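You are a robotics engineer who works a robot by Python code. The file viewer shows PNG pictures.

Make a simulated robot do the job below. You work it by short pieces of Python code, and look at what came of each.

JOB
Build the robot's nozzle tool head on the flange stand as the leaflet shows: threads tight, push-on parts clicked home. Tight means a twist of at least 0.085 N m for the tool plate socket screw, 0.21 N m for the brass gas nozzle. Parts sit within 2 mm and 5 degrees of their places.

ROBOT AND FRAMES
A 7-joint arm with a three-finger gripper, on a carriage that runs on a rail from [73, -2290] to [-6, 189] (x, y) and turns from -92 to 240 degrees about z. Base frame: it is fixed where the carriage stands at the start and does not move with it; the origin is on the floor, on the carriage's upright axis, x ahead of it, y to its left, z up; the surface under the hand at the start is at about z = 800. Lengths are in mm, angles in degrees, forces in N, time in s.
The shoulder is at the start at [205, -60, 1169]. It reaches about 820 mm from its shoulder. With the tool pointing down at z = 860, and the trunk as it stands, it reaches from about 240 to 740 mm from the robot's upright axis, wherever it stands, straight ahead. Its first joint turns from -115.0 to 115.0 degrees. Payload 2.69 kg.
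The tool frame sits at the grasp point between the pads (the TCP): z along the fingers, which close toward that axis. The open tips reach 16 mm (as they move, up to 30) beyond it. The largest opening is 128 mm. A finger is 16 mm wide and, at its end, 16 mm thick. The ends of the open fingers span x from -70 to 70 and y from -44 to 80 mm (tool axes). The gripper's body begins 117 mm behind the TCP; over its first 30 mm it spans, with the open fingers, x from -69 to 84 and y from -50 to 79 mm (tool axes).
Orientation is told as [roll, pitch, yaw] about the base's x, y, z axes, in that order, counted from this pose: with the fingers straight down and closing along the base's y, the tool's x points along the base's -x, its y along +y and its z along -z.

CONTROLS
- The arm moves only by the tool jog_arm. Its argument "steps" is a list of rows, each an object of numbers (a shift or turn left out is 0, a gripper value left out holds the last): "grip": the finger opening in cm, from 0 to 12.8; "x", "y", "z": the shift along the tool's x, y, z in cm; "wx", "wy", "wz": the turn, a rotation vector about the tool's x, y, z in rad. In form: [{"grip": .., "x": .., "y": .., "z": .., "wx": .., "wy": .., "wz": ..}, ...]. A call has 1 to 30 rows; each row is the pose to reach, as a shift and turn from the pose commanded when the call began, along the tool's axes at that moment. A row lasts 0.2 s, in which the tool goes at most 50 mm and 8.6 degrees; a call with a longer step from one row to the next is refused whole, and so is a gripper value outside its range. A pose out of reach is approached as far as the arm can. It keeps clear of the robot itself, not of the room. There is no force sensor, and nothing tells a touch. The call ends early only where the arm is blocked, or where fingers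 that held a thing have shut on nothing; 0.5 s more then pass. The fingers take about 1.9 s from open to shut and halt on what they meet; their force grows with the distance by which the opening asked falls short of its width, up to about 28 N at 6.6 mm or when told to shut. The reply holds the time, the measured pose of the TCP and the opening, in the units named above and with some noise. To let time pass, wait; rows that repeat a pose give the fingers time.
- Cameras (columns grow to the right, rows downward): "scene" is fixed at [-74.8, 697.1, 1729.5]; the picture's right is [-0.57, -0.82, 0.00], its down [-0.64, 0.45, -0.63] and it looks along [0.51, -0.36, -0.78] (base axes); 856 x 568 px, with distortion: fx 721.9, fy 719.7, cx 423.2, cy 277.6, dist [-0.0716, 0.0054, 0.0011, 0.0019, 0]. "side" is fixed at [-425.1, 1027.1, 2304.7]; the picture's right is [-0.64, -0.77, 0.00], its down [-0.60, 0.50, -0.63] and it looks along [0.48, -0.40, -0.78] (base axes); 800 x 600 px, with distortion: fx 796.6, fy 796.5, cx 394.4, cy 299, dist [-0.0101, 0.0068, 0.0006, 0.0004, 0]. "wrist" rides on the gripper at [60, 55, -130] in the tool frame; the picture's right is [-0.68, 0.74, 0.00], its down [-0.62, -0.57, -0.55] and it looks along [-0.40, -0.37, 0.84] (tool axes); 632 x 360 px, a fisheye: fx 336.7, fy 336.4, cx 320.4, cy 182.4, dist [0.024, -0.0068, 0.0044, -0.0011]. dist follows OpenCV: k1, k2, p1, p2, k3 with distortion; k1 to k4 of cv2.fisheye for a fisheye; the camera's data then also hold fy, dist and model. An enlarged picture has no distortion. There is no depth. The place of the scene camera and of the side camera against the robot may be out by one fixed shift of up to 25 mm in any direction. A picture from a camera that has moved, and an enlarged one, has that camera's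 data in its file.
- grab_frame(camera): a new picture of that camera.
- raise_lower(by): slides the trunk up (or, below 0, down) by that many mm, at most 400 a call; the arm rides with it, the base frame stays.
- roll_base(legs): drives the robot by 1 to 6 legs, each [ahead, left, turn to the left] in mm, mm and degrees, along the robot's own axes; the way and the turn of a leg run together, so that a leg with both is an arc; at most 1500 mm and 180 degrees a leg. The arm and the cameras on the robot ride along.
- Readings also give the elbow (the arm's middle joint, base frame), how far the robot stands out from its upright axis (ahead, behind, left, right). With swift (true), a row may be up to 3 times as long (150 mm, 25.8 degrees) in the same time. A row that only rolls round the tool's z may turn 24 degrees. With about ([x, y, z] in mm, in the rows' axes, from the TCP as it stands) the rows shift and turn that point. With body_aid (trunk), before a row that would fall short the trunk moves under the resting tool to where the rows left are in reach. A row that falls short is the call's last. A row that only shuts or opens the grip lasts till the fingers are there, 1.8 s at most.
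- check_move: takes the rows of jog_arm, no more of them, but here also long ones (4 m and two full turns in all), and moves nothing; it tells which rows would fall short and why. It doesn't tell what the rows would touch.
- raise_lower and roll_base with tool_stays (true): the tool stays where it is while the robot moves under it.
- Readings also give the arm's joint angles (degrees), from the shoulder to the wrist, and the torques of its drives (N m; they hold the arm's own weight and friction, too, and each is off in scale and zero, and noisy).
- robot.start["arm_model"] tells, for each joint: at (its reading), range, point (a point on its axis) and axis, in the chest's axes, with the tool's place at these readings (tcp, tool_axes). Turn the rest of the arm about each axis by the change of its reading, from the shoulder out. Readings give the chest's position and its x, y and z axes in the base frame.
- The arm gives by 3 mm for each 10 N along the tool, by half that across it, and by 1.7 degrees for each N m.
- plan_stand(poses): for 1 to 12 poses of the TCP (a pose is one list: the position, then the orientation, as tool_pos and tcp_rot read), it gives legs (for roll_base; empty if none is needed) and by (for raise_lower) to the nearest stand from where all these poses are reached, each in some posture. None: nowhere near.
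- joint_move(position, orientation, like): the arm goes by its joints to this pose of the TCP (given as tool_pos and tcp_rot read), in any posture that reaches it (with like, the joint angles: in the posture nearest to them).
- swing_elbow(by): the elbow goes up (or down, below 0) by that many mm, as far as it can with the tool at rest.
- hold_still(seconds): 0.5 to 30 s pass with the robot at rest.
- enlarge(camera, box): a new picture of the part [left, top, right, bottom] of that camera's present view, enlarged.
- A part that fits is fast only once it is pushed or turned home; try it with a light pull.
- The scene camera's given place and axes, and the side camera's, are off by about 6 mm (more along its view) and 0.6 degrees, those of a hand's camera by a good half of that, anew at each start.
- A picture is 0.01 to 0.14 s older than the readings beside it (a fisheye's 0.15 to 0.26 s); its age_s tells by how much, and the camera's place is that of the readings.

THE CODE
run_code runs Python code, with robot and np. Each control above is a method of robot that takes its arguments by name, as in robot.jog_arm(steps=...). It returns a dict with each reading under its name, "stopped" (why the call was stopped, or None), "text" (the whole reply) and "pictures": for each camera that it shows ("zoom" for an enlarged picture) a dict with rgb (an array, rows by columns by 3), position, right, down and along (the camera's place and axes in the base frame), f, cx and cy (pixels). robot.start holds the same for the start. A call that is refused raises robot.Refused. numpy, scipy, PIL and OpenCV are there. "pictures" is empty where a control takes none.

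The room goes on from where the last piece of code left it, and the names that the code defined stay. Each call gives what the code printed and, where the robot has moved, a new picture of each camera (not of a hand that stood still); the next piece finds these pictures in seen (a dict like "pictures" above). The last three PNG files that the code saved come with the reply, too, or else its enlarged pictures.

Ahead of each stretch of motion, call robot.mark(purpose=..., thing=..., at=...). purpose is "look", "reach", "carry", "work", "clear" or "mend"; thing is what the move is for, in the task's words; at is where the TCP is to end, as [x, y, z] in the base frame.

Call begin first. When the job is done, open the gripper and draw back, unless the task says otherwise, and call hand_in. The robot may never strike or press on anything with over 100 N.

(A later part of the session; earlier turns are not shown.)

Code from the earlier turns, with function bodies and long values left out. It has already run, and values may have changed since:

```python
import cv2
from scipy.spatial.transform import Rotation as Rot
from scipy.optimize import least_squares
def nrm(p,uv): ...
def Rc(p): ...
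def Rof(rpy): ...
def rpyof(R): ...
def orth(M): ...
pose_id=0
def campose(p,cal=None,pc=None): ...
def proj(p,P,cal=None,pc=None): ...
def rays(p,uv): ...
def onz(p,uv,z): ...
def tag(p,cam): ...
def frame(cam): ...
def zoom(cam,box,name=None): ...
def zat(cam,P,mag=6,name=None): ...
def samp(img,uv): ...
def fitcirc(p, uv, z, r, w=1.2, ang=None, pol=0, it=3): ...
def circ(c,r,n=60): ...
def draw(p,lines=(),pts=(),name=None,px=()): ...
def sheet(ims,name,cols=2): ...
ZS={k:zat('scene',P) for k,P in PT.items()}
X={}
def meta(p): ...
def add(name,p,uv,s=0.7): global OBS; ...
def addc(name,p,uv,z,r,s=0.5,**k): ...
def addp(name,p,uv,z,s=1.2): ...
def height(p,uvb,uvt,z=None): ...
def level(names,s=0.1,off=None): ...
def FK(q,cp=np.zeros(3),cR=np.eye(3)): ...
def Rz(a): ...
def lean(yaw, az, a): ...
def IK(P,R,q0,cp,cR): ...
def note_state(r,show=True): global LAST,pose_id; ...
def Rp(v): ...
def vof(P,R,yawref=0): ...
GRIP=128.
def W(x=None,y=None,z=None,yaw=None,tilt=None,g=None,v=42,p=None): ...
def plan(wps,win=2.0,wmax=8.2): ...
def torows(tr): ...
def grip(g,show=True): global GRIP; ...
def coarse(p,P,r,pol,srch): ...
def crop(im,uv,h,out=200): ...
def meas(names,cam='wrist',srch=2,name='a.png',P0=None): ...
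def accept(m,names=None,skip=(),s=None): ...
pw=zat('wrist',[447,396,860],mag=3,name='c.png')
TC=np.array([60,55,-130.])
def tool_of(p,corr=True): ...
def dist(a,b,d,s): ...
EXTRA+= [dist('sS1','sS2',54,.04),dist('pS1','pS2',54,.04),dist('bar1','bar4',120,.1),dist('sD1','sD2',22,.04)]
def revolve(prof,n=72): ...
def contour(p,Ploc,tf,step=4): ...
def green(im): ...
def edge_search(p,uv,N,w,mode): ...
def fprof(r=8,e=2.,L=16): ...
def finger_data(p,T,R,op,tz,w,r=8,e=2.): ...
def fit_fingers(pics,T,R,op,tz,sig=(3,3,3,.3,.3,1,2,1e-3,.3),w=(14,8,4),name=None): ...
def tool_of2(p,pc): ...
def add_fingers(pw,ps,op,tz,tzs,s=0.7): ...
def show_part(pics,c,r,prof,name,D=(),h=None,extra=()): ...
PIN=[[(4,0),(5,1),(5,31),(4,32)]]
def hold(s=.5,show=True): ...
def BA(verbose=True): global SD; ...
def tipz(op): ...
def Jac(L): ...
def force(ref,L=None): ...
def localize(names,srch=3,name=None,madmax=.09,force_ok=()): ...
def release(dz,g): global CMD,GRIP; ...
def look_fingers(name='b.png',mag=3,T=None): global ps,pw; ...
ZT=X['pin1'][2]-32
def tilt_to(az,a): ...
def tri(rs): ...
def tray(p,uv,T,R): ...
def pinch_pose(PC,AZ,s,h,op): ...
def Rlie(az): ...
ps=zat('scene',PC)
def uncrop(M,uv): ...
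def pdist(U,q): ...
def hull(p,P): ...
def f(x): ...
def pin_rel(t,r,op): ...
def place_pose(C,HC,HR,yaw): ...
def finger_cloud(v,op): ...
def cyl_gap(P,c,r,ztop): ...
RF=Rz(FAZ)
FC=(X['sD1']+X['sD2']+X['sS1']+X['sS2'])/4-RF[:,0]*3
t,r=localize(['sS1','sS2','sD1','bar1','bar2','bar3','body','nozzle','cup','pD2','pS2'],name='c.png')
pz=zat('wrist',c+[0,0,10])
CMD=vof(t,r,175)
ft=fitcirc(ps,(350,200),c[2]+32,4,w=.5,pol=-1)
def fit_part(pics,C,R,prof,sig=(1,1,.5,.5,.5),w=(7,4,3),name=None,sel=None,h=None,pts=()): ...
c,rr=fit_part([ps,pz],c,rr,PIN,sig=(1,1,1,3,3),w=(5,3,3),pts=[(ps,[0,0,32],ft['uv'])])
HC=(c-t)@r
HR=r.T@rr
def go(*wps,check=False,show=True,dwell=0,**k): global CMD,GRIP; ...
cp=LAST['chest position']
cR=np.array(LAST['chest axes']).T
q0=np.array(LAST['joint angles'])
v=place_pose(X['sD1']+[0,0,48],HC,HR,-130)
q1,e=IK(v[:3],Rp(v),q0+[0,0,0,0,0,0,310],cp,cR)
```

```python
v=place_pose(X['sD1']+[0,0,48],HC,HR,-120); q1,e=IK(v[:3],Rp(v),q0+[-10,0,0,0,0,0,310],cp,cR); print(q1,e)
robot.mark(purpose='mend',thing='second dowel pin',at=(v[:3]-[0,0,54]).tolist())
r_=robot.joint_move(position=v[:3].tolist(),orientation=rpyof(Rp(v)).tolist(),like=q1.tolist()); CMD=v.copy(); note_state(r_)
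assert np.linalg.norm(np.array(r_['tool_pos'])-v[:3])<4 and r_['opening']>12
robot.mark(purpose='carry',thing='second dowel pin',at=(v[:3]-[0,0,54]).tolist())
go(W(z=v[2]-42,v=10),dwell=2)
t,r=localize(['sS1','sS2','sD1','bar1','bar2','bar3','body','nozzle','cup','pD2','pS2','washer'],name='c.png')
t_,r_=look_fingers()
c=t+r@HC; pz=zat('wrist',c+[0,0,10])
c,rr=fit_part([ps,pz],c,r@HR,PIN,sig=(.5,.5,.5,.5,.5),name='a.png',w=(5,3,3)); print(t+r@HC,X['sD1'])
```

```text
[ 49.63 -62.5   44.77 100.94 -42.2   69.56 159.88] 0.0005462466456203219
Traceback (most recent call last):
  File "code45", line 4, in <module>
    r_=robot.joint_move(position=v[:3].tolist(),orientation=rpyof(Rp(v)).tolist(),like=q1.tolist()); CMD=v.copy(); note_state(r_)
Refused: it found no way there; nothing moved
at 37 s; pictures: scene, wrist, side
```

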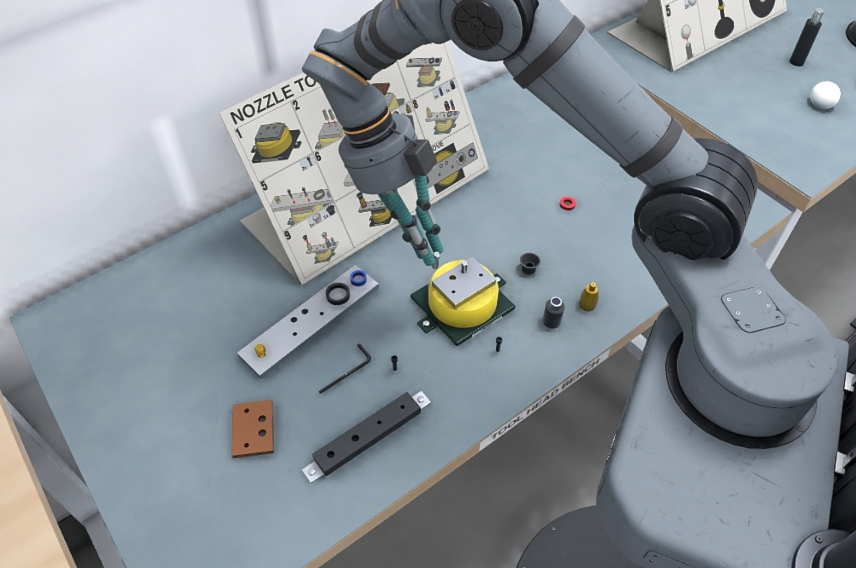

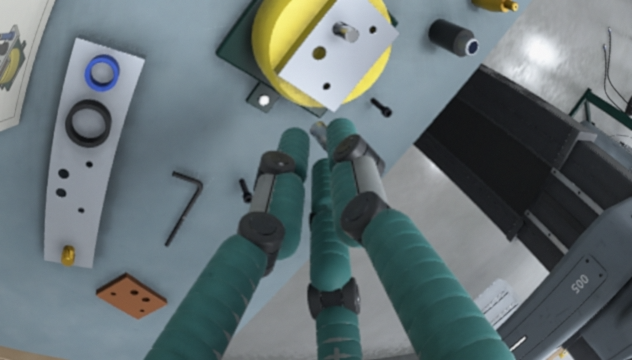

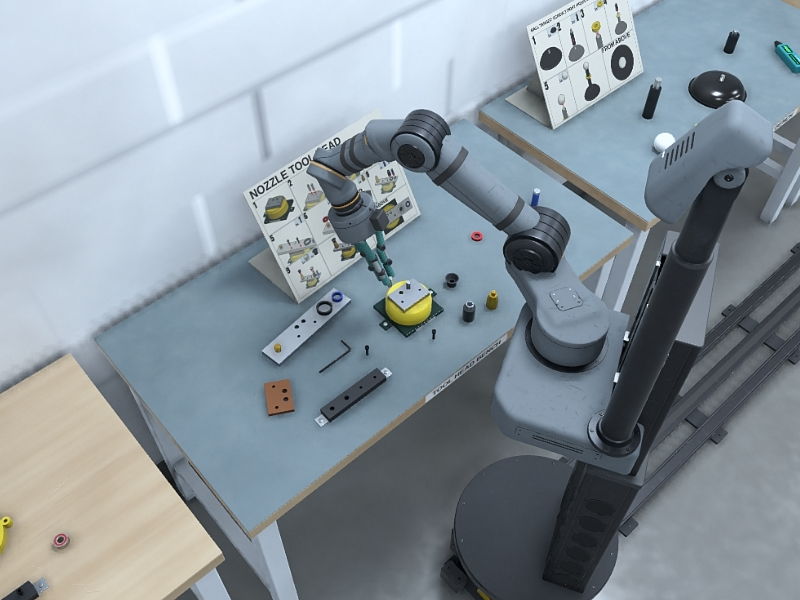

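```python
def ease(total,step):
    n=int(np.ceil(abs(total)/step+1)); w=np.ones(n); w[0]=w[-1]=.5; return np.cumsum(w)/w.sum()*total
def roll(dyaw,step=22):
    global CMD
    rows=[{'wz':-float(np.radians(a))} for a in ease(dyaw,step)]
    txt=robot.check_move(steps=rows)['text']; assert txt.startswith('every'),txt
    r=robot.jog_arm(steps=rows); CMD[3]+=dyaw; note_state(r)
    if r['stopped'] or 'out of reach' in r['text']: print(r['text']); raise RuntimeError
roll(-245)
t,r=tool_of(frame('wrist')); print('cam pose minus cmd',vof(t,r,CMD[3])-CMD)
v=place_pose(X['sD1']+[0,0,7],HC,HR,-118)
robot.mark(purpose='carry',thing='second dowel pin',at=(v[:3]-[0,0,13]).tolist())
go(W(p=v,z=v[2]+30,yaw=v[3],tilt=v[4:],v=14),W(z=v[2],v=9),dwell=2)
t,r=localize(['sS1','sS2','sD1','bar1','bar2','bar3','body','nozzle','cup','pD2','pS2','washer'],name='c.png')
t_,r_=look_fingers()
c=t+r@HC; pz=zat('wrist',c+[0,0,10])
c,rr=fit_part([ps,pz],c,r@HR,PIN,sig=(.5,.5,.5,.5,.5),name='a.png',w=(5,3,3)); print(t+r@HC,X['sD1'])
```

```text
#18 t=39.7 pos [482.0, 305.5, 959.1] rot [-23.8, -2.0, -69.5] open 13.4 err [ 1.99 -2.39  2.08] 
   q [49.6, -45.7, 49.1, 84.4, -23.6, 83.5, 71.7] tau [-0.48, -0.04, -14.53, -3.59, -0.02, 0.6, 0.04] stopped None
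cam pose minus cmd [ 0.08 -4.09  1.97  0.4   0.06  0.3 ]
#19 t=42.8 pos [466.4, 284.3, 912.3] rot [13.6, -26.8, -121.0] open 13.4 err [ 0.46 -2.54  2.33] 
   q [57.2, -71.6, 52.7, 95.9, -42.1, 66.3, 161.7] tau [-0.33, -0.1, -14.32, -2.81, -0.42, 0.62, -0.04] stopped None
localize ['sD1', 'bar1'] corr [ 1.12  0.92 -1.08  0.01 -0.07 -0.06] cost 7.3 
   tool [ 466.39  284.98  911.63 -117.81  -29.8     1.37] minus cmd [ 0.45 -1.85  1.65  0.19 -0.12  0.03]
fingers dx [-0.3  -0.16 -0.19  0.    0.   -0.   -0.48  0.   -0.45] mad px 0.25 57
scene says tool [ 466.09  284.82  911.44 -117.81  -29.8     1.37] op 12.1  wrist says [466.39 284.98 911.63]
part at [466.02 262.49 867.41] tilt [0.06 0.06] mad 0.07 n 227
[466.12 262.63 867.53] [465.7  264.57 858.83]
at 43 s; pictures: scene, wrist, side, c.png, b.png, a.png
```

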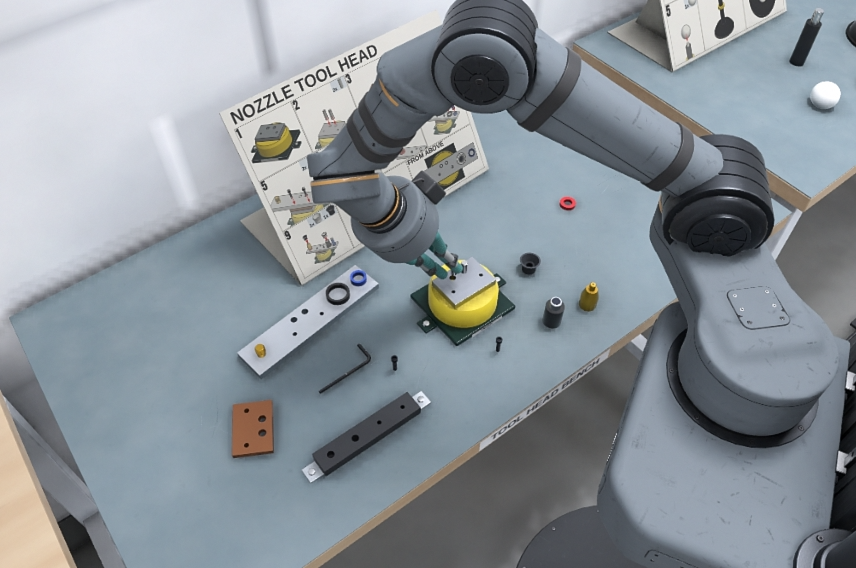

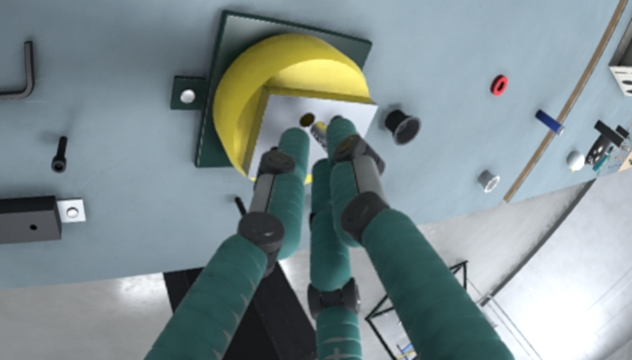

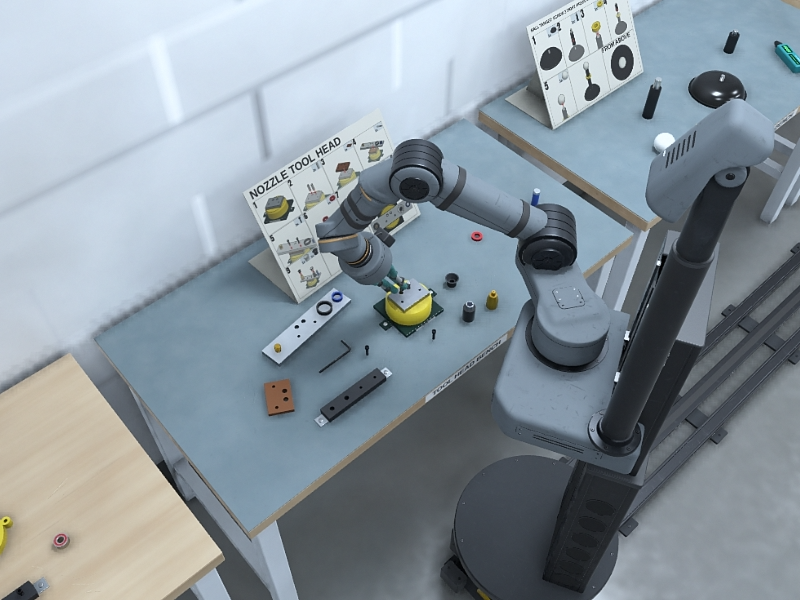

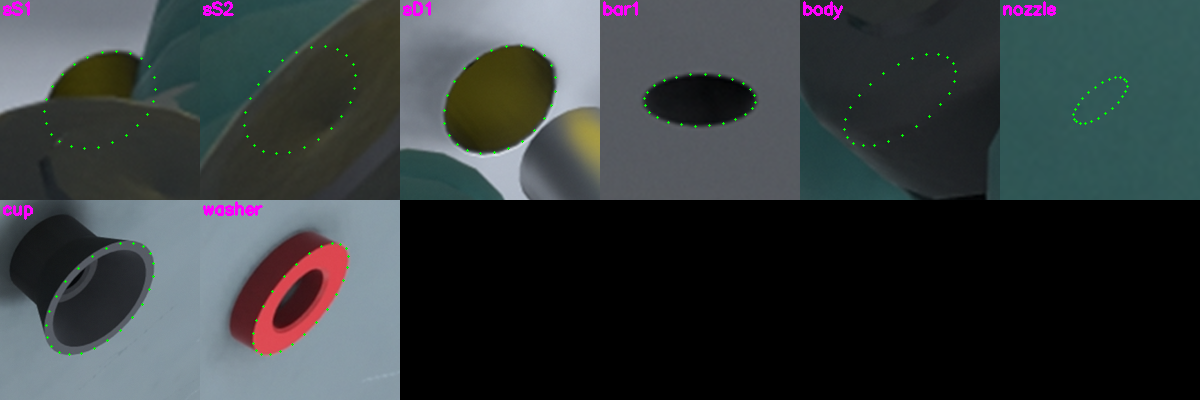

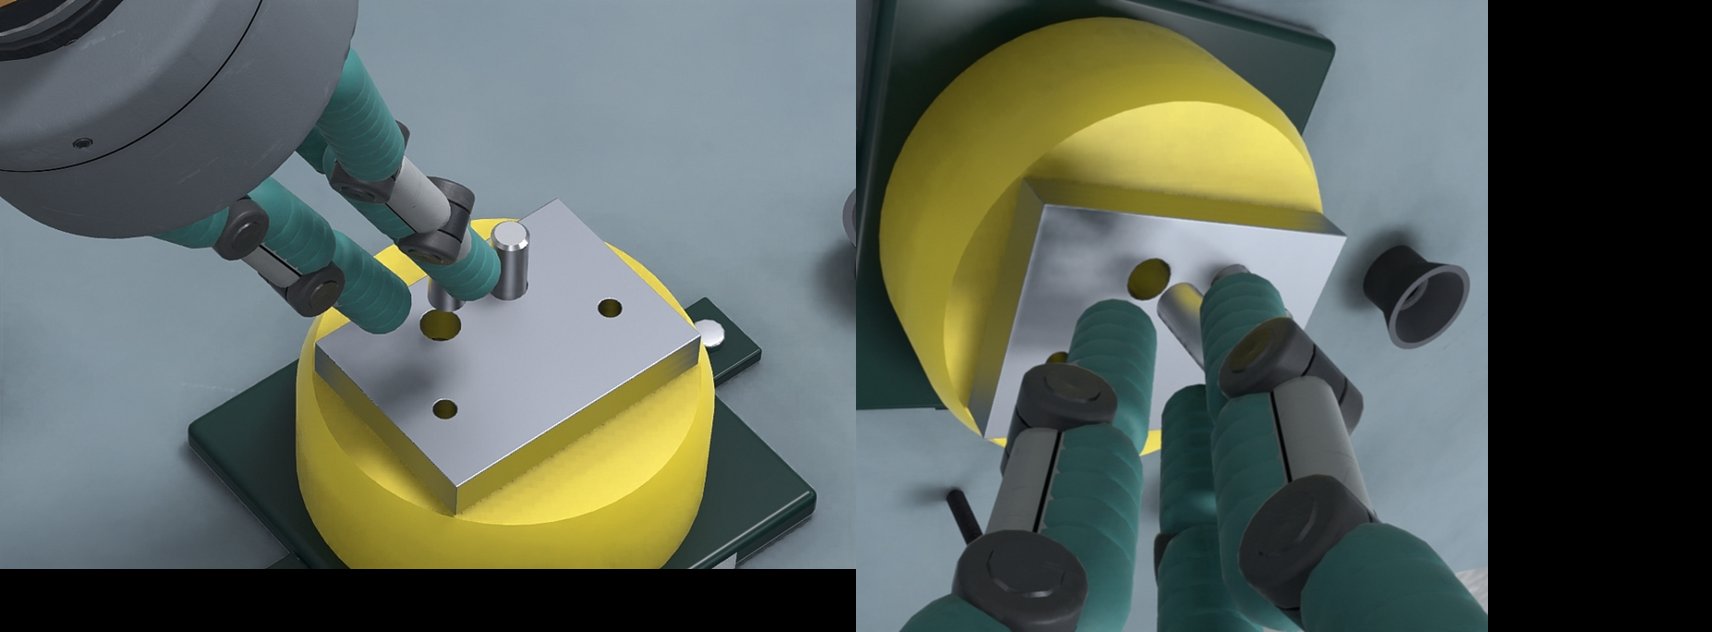

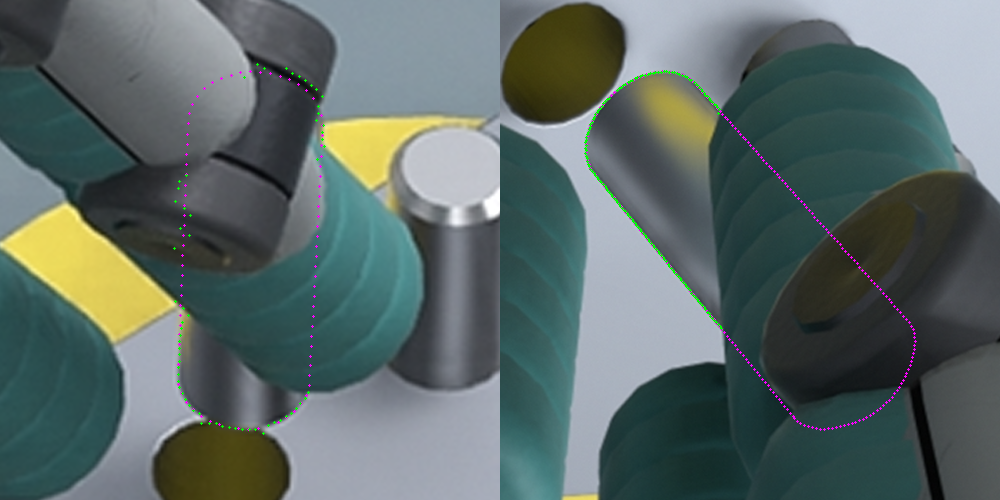

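```python
d=X['sD1']-c
go(W(x=CMD[0]+d[0],y=CMD[1]+d[1],z=CMD[2]-3,v=3),W(z=CMD[2]+d[2]+1.8,v=3),dwell=2)
t,r=localize(['sS1','sD1','bar1','cup','washer'],force_ok=['sD1'])
c=t+r@HC; pz=zat('wrist',c+[0,0,10]); ps=zat('scene',c)
c,rr=fit_part([ps,pz],c,r@HR,PIN,sig=(.5,.5,.5,.3,.3),name='a.png',w=(5,3,3),sel=lambda L,p:L[:,2]<10); print(t+r@HC,X['sD1'])
```

```text
#20 t=44.3 pos [466.7, 285.7, 904.8] rot [13.6, -26.8, -121.0] open 13.4 err [ 1.08 -3.22  1.61] 
   q [57.0, -71.5, 54.0, 95.4, -42.0, 65.5, 162.4] tau [-0.26, -0.08, -14.23, -2.78, -0.44, 0.58, 0.01] stopped None
localize ['sD1', 'bar1'] corr [ 0.65  1.02 -0.97  0.05 -0.01 -0.  ] cost 5.1 
   tool [ 466.08  286.24  904.21 -117.85  -29.83    1.42] minus cmd [ 0.46 -2.69  1.02  0.15 -0.14  0.09]
part at [465.81 263.92 860.2 ] tilt [-0.05  0.15] mad 0.22 n 153
[465.77 263.86 860.11] [465.7  264.57 858.83]
at 44 s; pictures: scene, wrist, side, a.png
```

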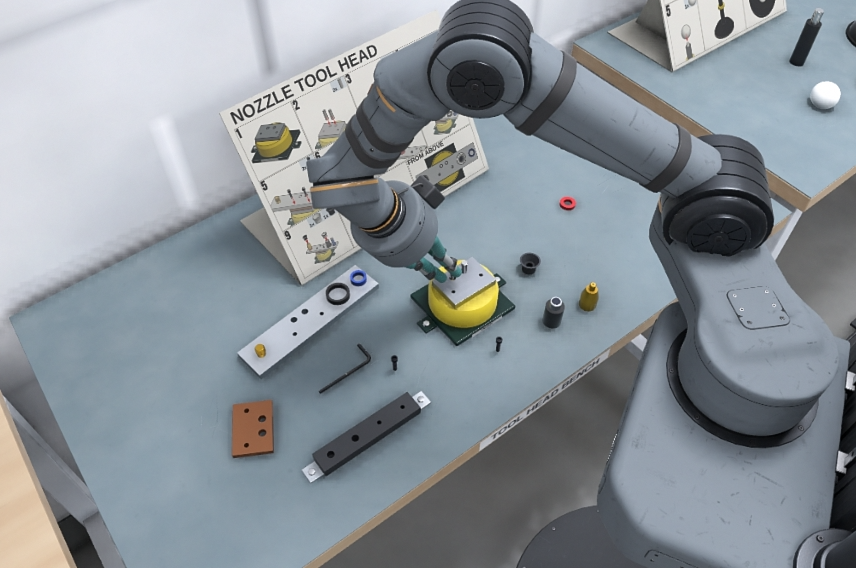

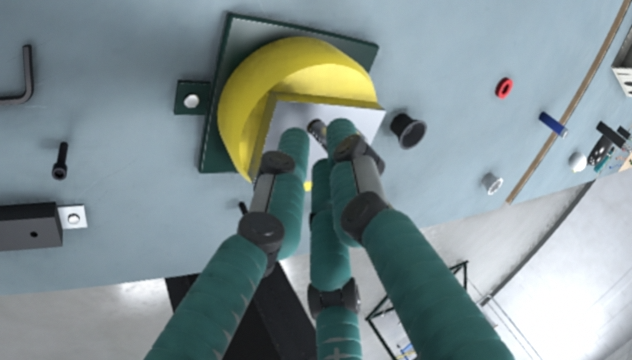

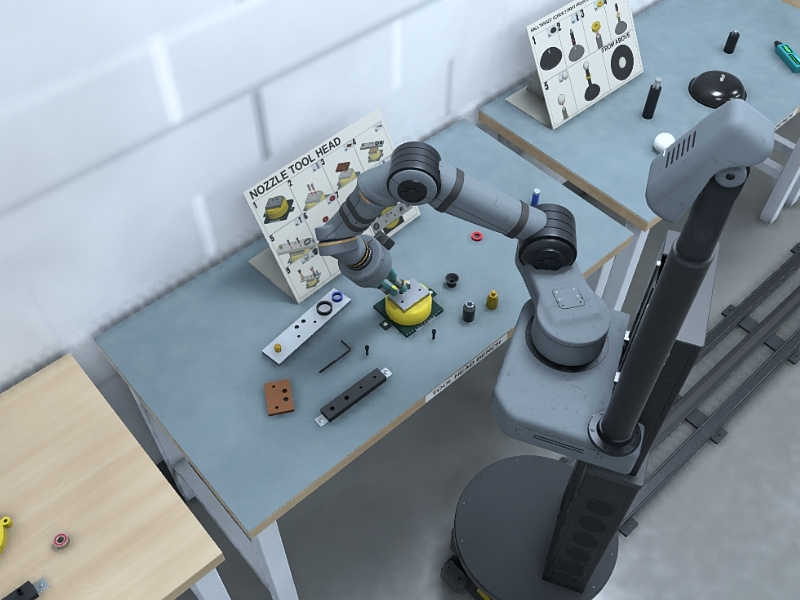

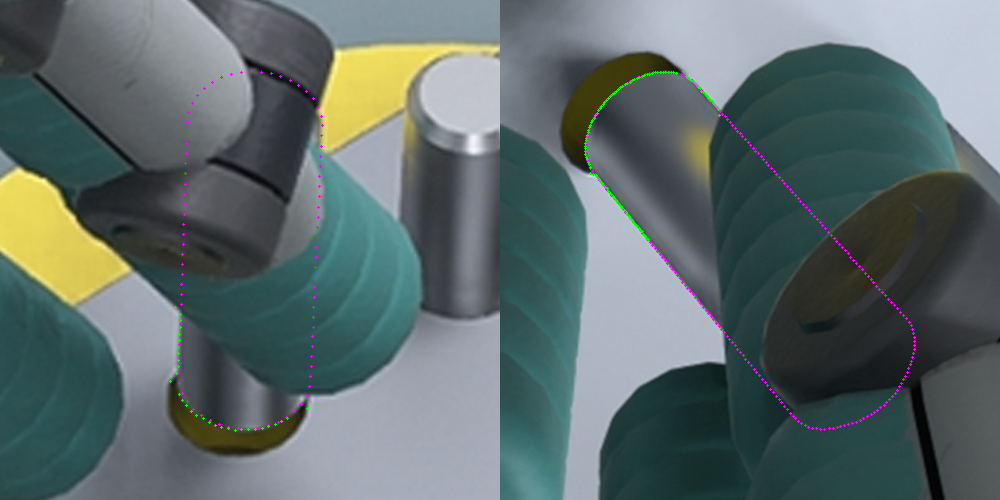

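```python
ref=pose_id; d=X['sD1']-c
go(W(x=CMD[0]+d[0],y=CMD[1]+d[1],z=CMD[2]-.8,v=1.2),W(z=CMD[2]+d[2]-6.8,v=2.2),dwell=2); force(ref)
t,r=localize(['sS1','bar1','cup','washer'],madmax=.15)
t_,r_=look_fingers(None)
c=t_+r_@HC; pz=zat('wrist',c+[0,0,10]); ps=zat('scene',c); print(c)
show_part([ps,pz],c,r@HR,PIN,'a.png')
```

```text
#21 t=46.2 pos [466.3, 287.2, 897.5] rot [13.7, -26.8, -120.9] open 13.4 err [ 0.78 -2.38  2.49] 
   q [57.0, -71.7, 55.2, 95.1, -41.9, 64.6, 163.3] tau [-0.48, -0.3, -14.35, -2.58, -0.22, 0.63, 0.03] stopped None
   force on tool ~ [ 0.83 -0.46  0.04] give [-0.3   0.85  0.88]
localize ['bar1', 'washer'] corr [ 1.    0.96 -0.25  0.   -0.07 -0.05] cost 4.6 
   tool [ 465.83  287.11  897.04 -117.86  -29.74    1.31] minus cmd [ 0.31 -2.47  2.03  0.14 -0.05 -0.02]
fingers dx [-0.2   0.19 -0.27 -0.    0.01  0.11 -0.28  0.   -0.23] mad px 0.24 54
scene says tool [ 465.63  287.3   896.77 -117.75  -29.75    1.26] op 12.3  wrist says [465.83 287.11 897.04]
[465.44 264.99 852.65]
at 46 s; pictures: scene, wrist, side, a.png
```

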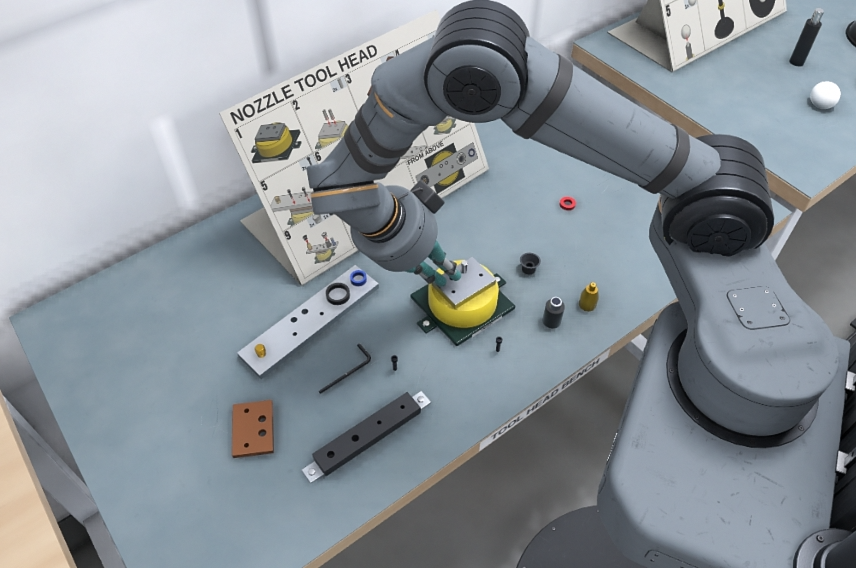

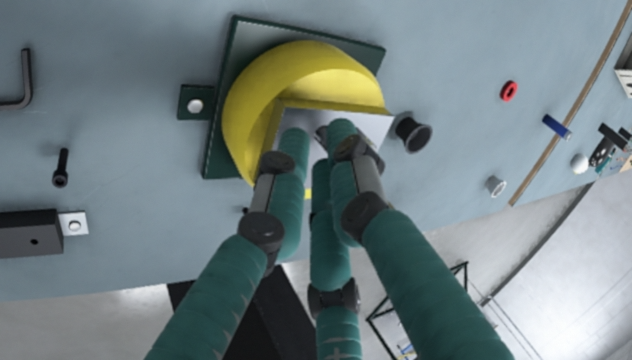

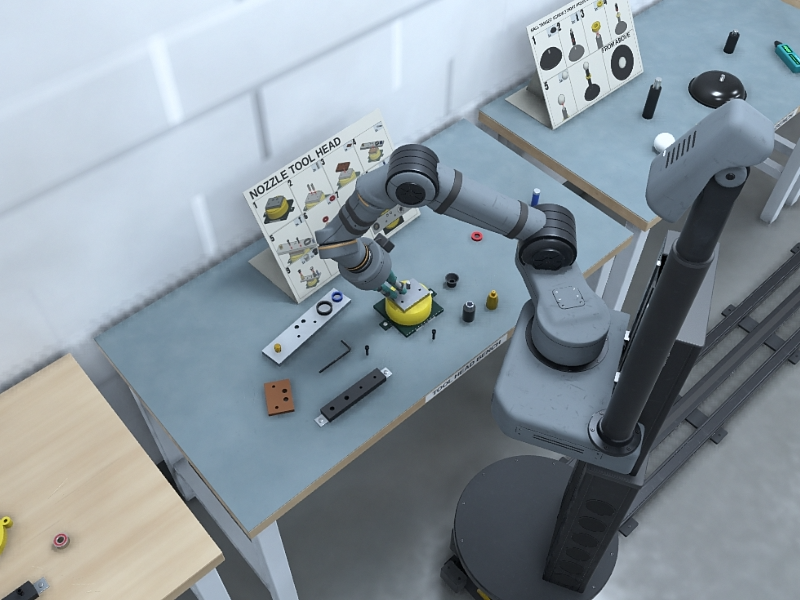

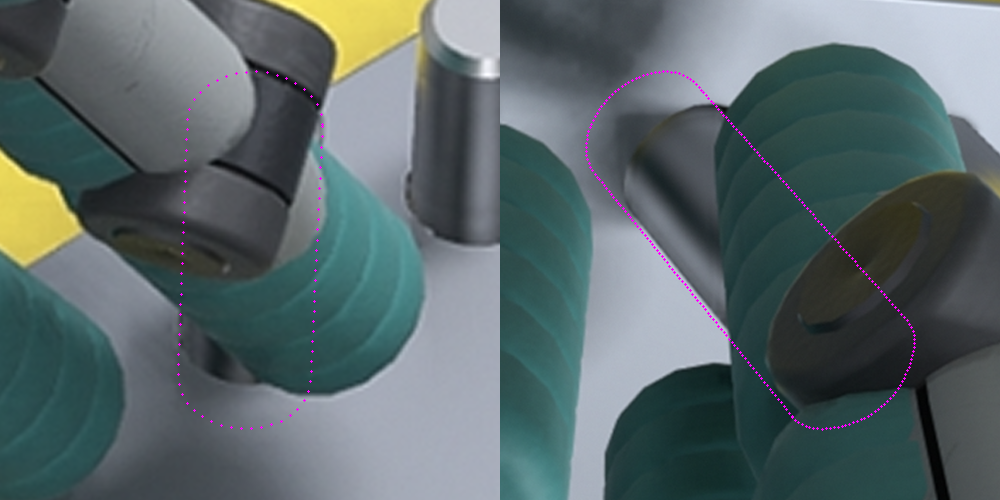

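```python
robot.mark(purpose='clear',thing='second dowel pin',at=[466,305,945])
grip(18)
def frame_of(D1,D2,S1,S2):
    x=(D1+D2-S1-S2); y=S1-S2; y=y*np.sign(np.cross(x,y)[2]); az=np.degrees(np.arctan2(y[1],y[0]))-90; az=(az+180)%360-180
    return (D1+D2+S1+S2)/4-Rz(az)[:,0]*3,az
BC,BAZ=frame_of(X['bD1'],X['bD2'],X['bS1'],X['bS2']); print(BC,BAZ)
print((onz(ZS['spacer'],np.array([(1173,712),(1406,681),(1410,984),(1167,1017)])-[856,569],BC[2])-BC)@Rz(BAZ))
OFF=np.array([.3,-2.2,1.6])
G=BC+Rz(BAZ)[:,1]*6.3; G[2]=ZT+30; g=G-OFF
robot.mark(purpose='reach',thing='brown spacer',at=G.tolist())
go(W(y=CMD[1]+12,z=CMD[2]+40,v=14),W(x=460,y=380,z=960,yaw=-85,tilt=[-18,1],g=40,v=30),W(p=g,z=915,yaw=BAZ+120,tilt=[0,0],g=80,v=26),W(z=g[2]+28,v=14),dwell=2)
t,r=localize(['bD1','bD2','bS1','bS2','pD1','pD2','pS1','pS2','bar4','bar3'],name='c.png')
t_,r_=look_fingers(mag=2)
print(fit_fingers([pw],t,r,LAST['opening'],tipz(LAST['opening']),sig=(.1,.1,.01,.01,.01,.1,1,3,.3))[2:])
p=zat('scene',X['sD1'],name='a.png')
for n in ('sD1','sD2'):
    f=fitcirc(p,proj(p,X[n]+[0,0,20]),X[n][2]+20,4,w=.7); print(n,f['c']-X[n],f['r'],f['mad'])
```

```text
#22 t=46.8 pos [466.3, 287.3, 897.5] rot [13.7, -26.8, -120.9] open 18.4 err [ 0.78 -2.28  2.49] 
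   q [57.0, -71.7, 55.2, 95.1, -41.9, 64.6, 163.3] tau [-0.33, 0.12, -14.08, -2.45, -0.43, 0.59, -0.01] stopped None
[445.85 627.77 808.04] -117.12076193463936
[[-27.71  39.49   0.  ]
 [ 28.08  39.76   0.  ]
 [ 27.97 -40.     0.  ]
 [-27.42 -40.05   0.  ]]
#23 t=52.5 pos [450.1, 623.2, 857.0] rot [0.0, 0.3, 3.2] open 80.2 err [-1.06 -3.9   1.47] 
   q [26.6, -54.7, 66.5, 67.0, -14.1, 54.5, 40.1] tau [-0.68, 0.52, -16.81, -4.63, -0.06, 0.05, 0.0] stopped None
localize ['bD1', 'bD2', 'bS1', 'bS2', 'pD1', 'pD2', 'pS1', 'pS2', 'bar4', 'bar3'] corr [ 1.05  0.88  0.45  0.01 -0.05 -0.63] cost 37.4 
   tool [451.51 623.44 856.89   2.51   0.01   0.28] minus cmd [ 0.35 -3.66  1.36 -0.37  0.01  0.28]
fingers dx [-0.33  0.01 -0.23 -0.06 -0.03  0.07  0.04  0.   -0.41] mad px 0.20 89
scene says tool [451.18 623.45 856.66   2.57  -0.05   0.24] op 80.2  wrist says [451.51 623.44 856.89]
fingers dx [-0.03 -0.04 -0.   -0.   -0.   -0.    0.08  0.78 -0.34] mad px 0.17 62
(np.float64(80.28308717770219), np.float64(28.044565762668785))
sD1 [-0.06 -0.25 20.  ] 3.9853439835655515 0.0611611092416422
sD2 [ 0.31 -0.25 20.  ] 3.9810796017497014 0.0586027034333394
at 52 s; pictures: scene, wrist, side, c.png, b.png, a.png
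```

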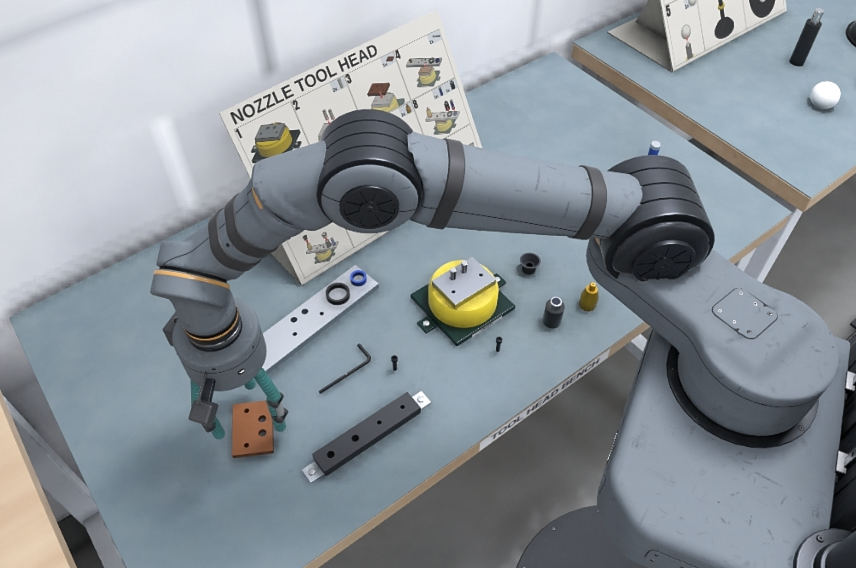

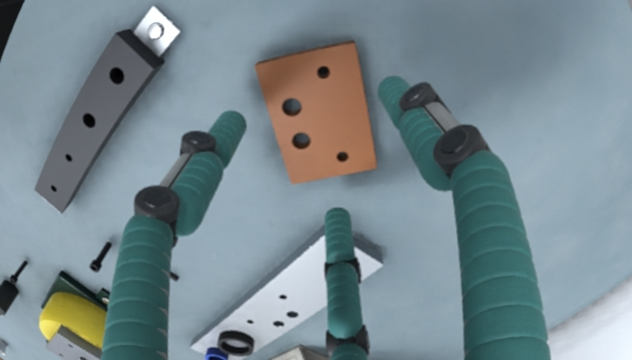

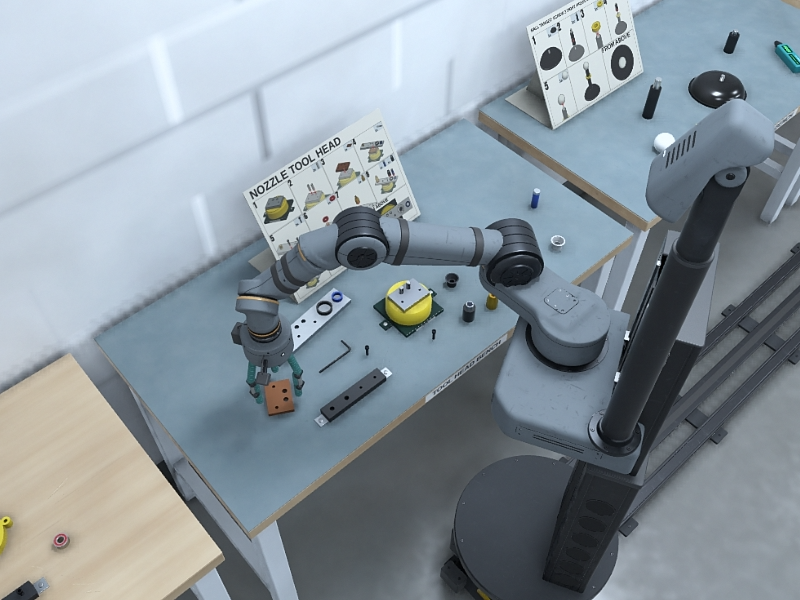

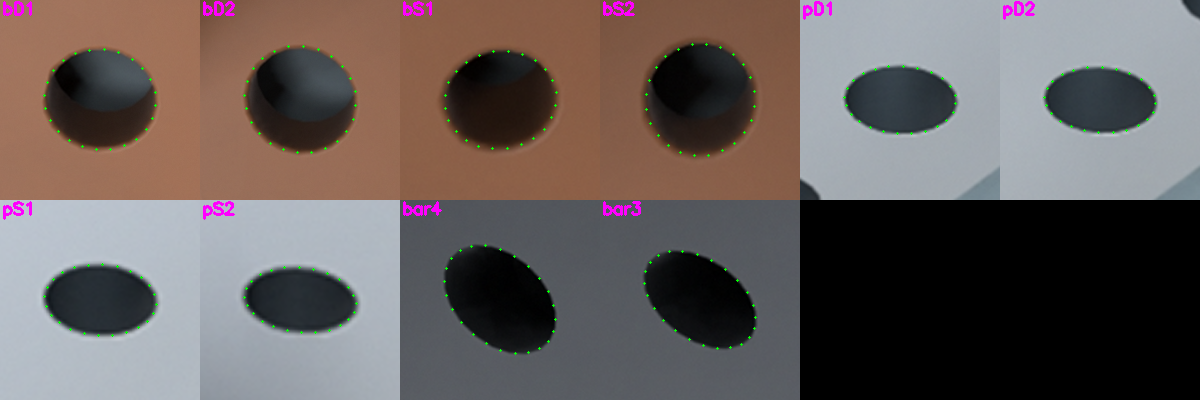

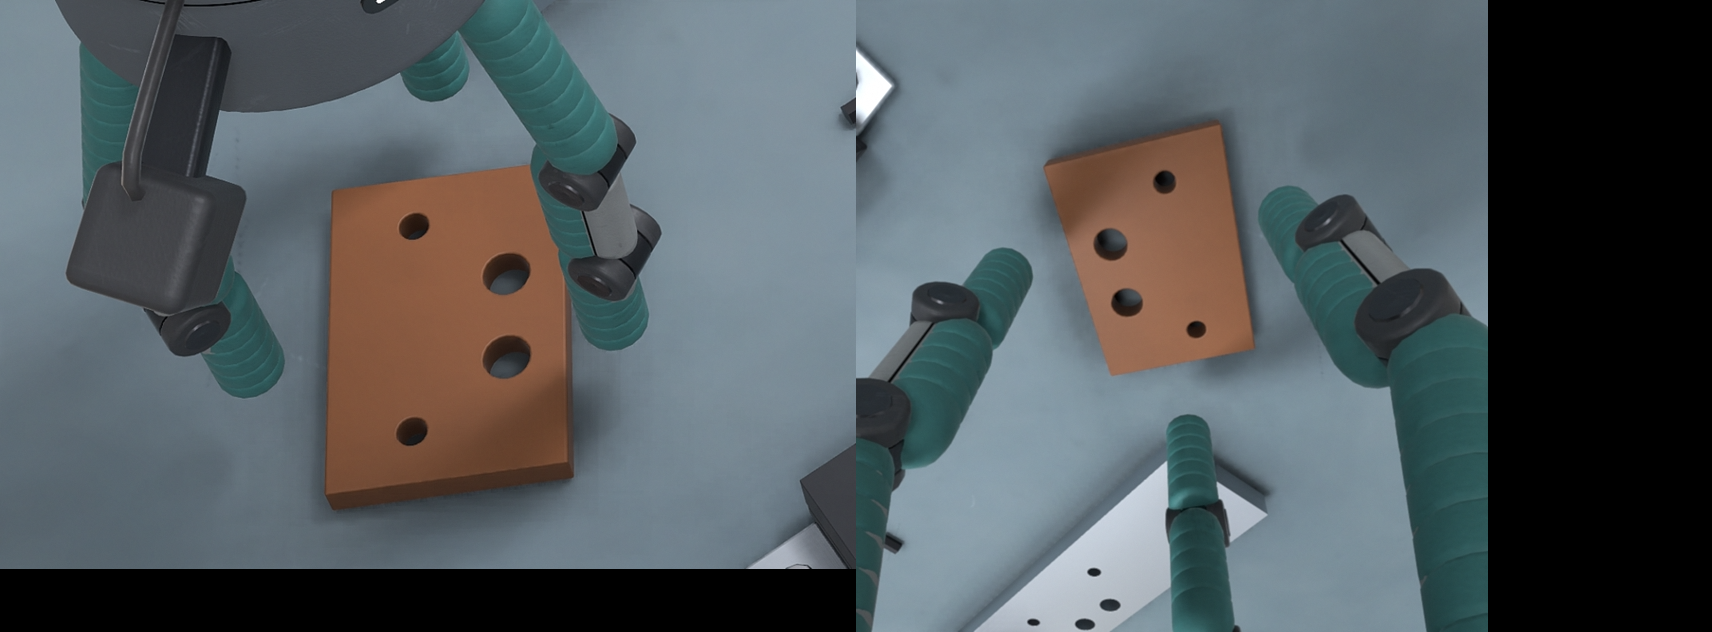

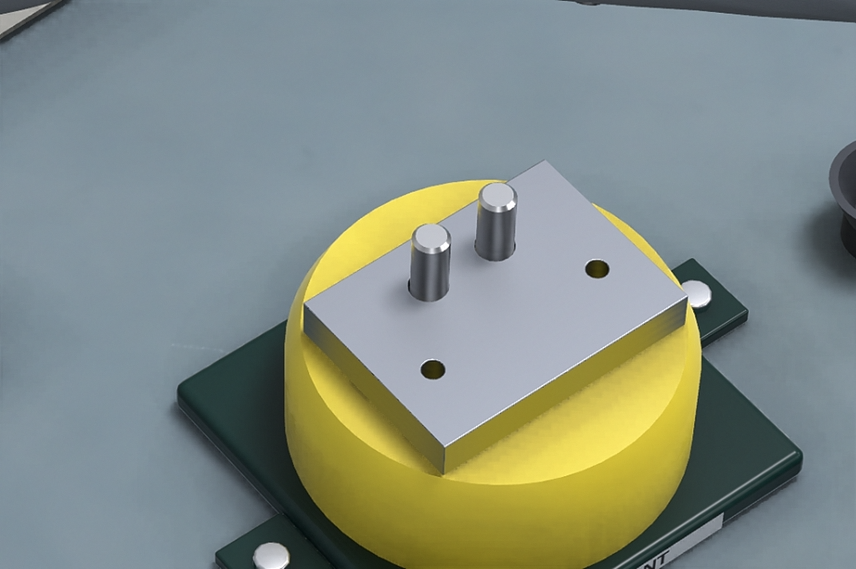

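```python
def tipz(op): return np.interp(op,[0,9,20,30,45,60,70,80,90,100,128],[27,28.05,29.3,29.95,30.2,29.8,29.1,28.05,26.5,24.5,16.1])
PSIG=np.array([.8,.8,.8,.12,.12,.35])
m=meas(['bD1','bD2','bS1','bS2','pD1','pD2','pS1','pS2','bar4','bar3','bar2','bar1'],name=None); accept(m,[n for n in m if m[n]['mad']<.09]); add_fingers(pw,ps,80.2,28,1)
EXTRA[6]=level(['pin1','scr1','pD1','nozzle','body','cup','white','blue','washer'],0.7,[32,31,12,52,52,22,23,57,7])
BA(False)
for n in ['pin1','bD1','pD1','sD1','bar1','washer','nozzle','body','cup','white','blue','scr1','scr2']: print(n,X[n],end='; ')
t,r=tool_of(pw); OFF=t-CMD[:3]; dyaw=vof(t,r)[3]-CMD[3]; print('\nOFF',OFF,dyaw)
ZT=X['pin1'][2]-32
BC,BAZ=frame_of(X['bD1'],X['bD2'],X['bS1'],X['bS2'])
G=BC+Rz(BAZ)[:,1]*6.3; G[2]=ZT+29.4+1.3; g=G-OFF; ref=pose_id
go(W(p=g,z=g[2]+14,yaw=BAZ+120-dyaw,v=10),W(z=g[2],v=7),dwell=2); force(ref)
t,r=localize(['bD1','bD2','bS1','bS2','pD1','pD2','pS1','pS2','bar4','bar3']); print(G,BAZ)
```

```text
bD1 d [ 0.05 -0.06] r 5.65 mad 0.07 | bD2 d [-0.07  0.03] r 5.73 mad 0.07 | bS1 d [-0.01  0.02] r 3.58 mad 0.03 | bS2 d [ 0.13 -0.05] r 3.59 mad 0.04 | pD1 d [-0.09  0.04] r 5.38 mad 0.03 | pD2 d [ 0.1 -0. ] r 5.40 mad 0.05 | pS1 d [0.09 0.02] r 3.40 mad 0.03 | pS2 d [0.07 0.  ] r 3.38 mad 0.04 | bar4 d [-0.01 -0.  ] r 5.27 mad 0.03 | bar3 d [ 0.03 -0.  ] r 5.26 mad 0.03 | bar2 d [-0.09 -0.02] r 3.17 mad 0.04 | bar1 d [-0.12 -0.13] r 3.14 mad 0.03 | 
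fingers dx [ 0.18 -0.28 -0.76 -0.06 -0.09 -0.01  0.49  0.   -0.32] mad px 0.16 61
fingers dx [ 0.13  0.   -0.25 -0.18 -0.09  0.04  0.09  0.   -0.38] mad px 0.14 88
scene [-0.67  5.82  8.13  0.03  0.12  0.52] sd [1.41 1.25 0.96 0.07 0.08 0.08]
wrist [-1.18 -0.26 -1.63 -0.12  0.32 -0.06] sd [0.23 0.25 0.34 0.07 0.07 0.06]
pose 6 [-0.08 -0.52  0.52 -0.02  0.08  0.03]
pose 23 [ 0.4   0.63  0.38  0.01 -0.02 -0.56]
cost 67.15297921484449 n 269
pin1 [444.27 395.72 831.1 ]; bD1 [448.61 610.1  808.04]; pD1 [571.13 490.16 811.11]; sD1 [465.49 264.4  858.75]; bar1 [346.07 439.94 815.99]; washer [517.97 -32.35 805.76]; nozzle [334.77  92.78 851.12]; body [343.21 161.09 851.26]; cup [444.56 121.21 821.6 ]; white [ 364.95 -164.87  822.55]; blue [ 503.24 -225.93  856.45]; scr1 [412.52 408.56 830.25]; scr2 [349.68 263.88 830.25]; 
OFF [-0.3  -3.91  1.29] -0.30103672349782373
#24 t=54.1 pos [451.0, 624.3, 830.9] rot [-0.1, 0.2, 3.2] open 80.2 err [-0.07 -4.3   2.39] 
   q [25.8, -53.8, 70.3, 65.5, -13.2, 51.7, 40.9] tau [0.14, -0.24, -17.2, -3.84, -0.02, -0.07, 0.03] stopped None
   force on tool ~ [ 0.1  -0.05  1.13] give [ 0.98 -0.4   0.91]
localize ['bD1', 'bD2', 'bS1', 'bS2', 'pD1', 'pD2', 'pS1', 'pS2', 'bar4', 'bar3'] corr [ 0.83  0.77 -0.49  0.01 -0.03 -0.1 ] cost 5.3 
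   tool [450.75 624.72 830.23   3.07  -0.01   0.34] minus cmd [-0.32 -3.89  1.72 -0.18 -0.01  0.34]
[450.77 624.69 829.8 ] -117.04860710482924
at 54 s; pictures: scene, wrist, side, 573_zoom.png, 575_zoom.png, 577_zoom.png
```

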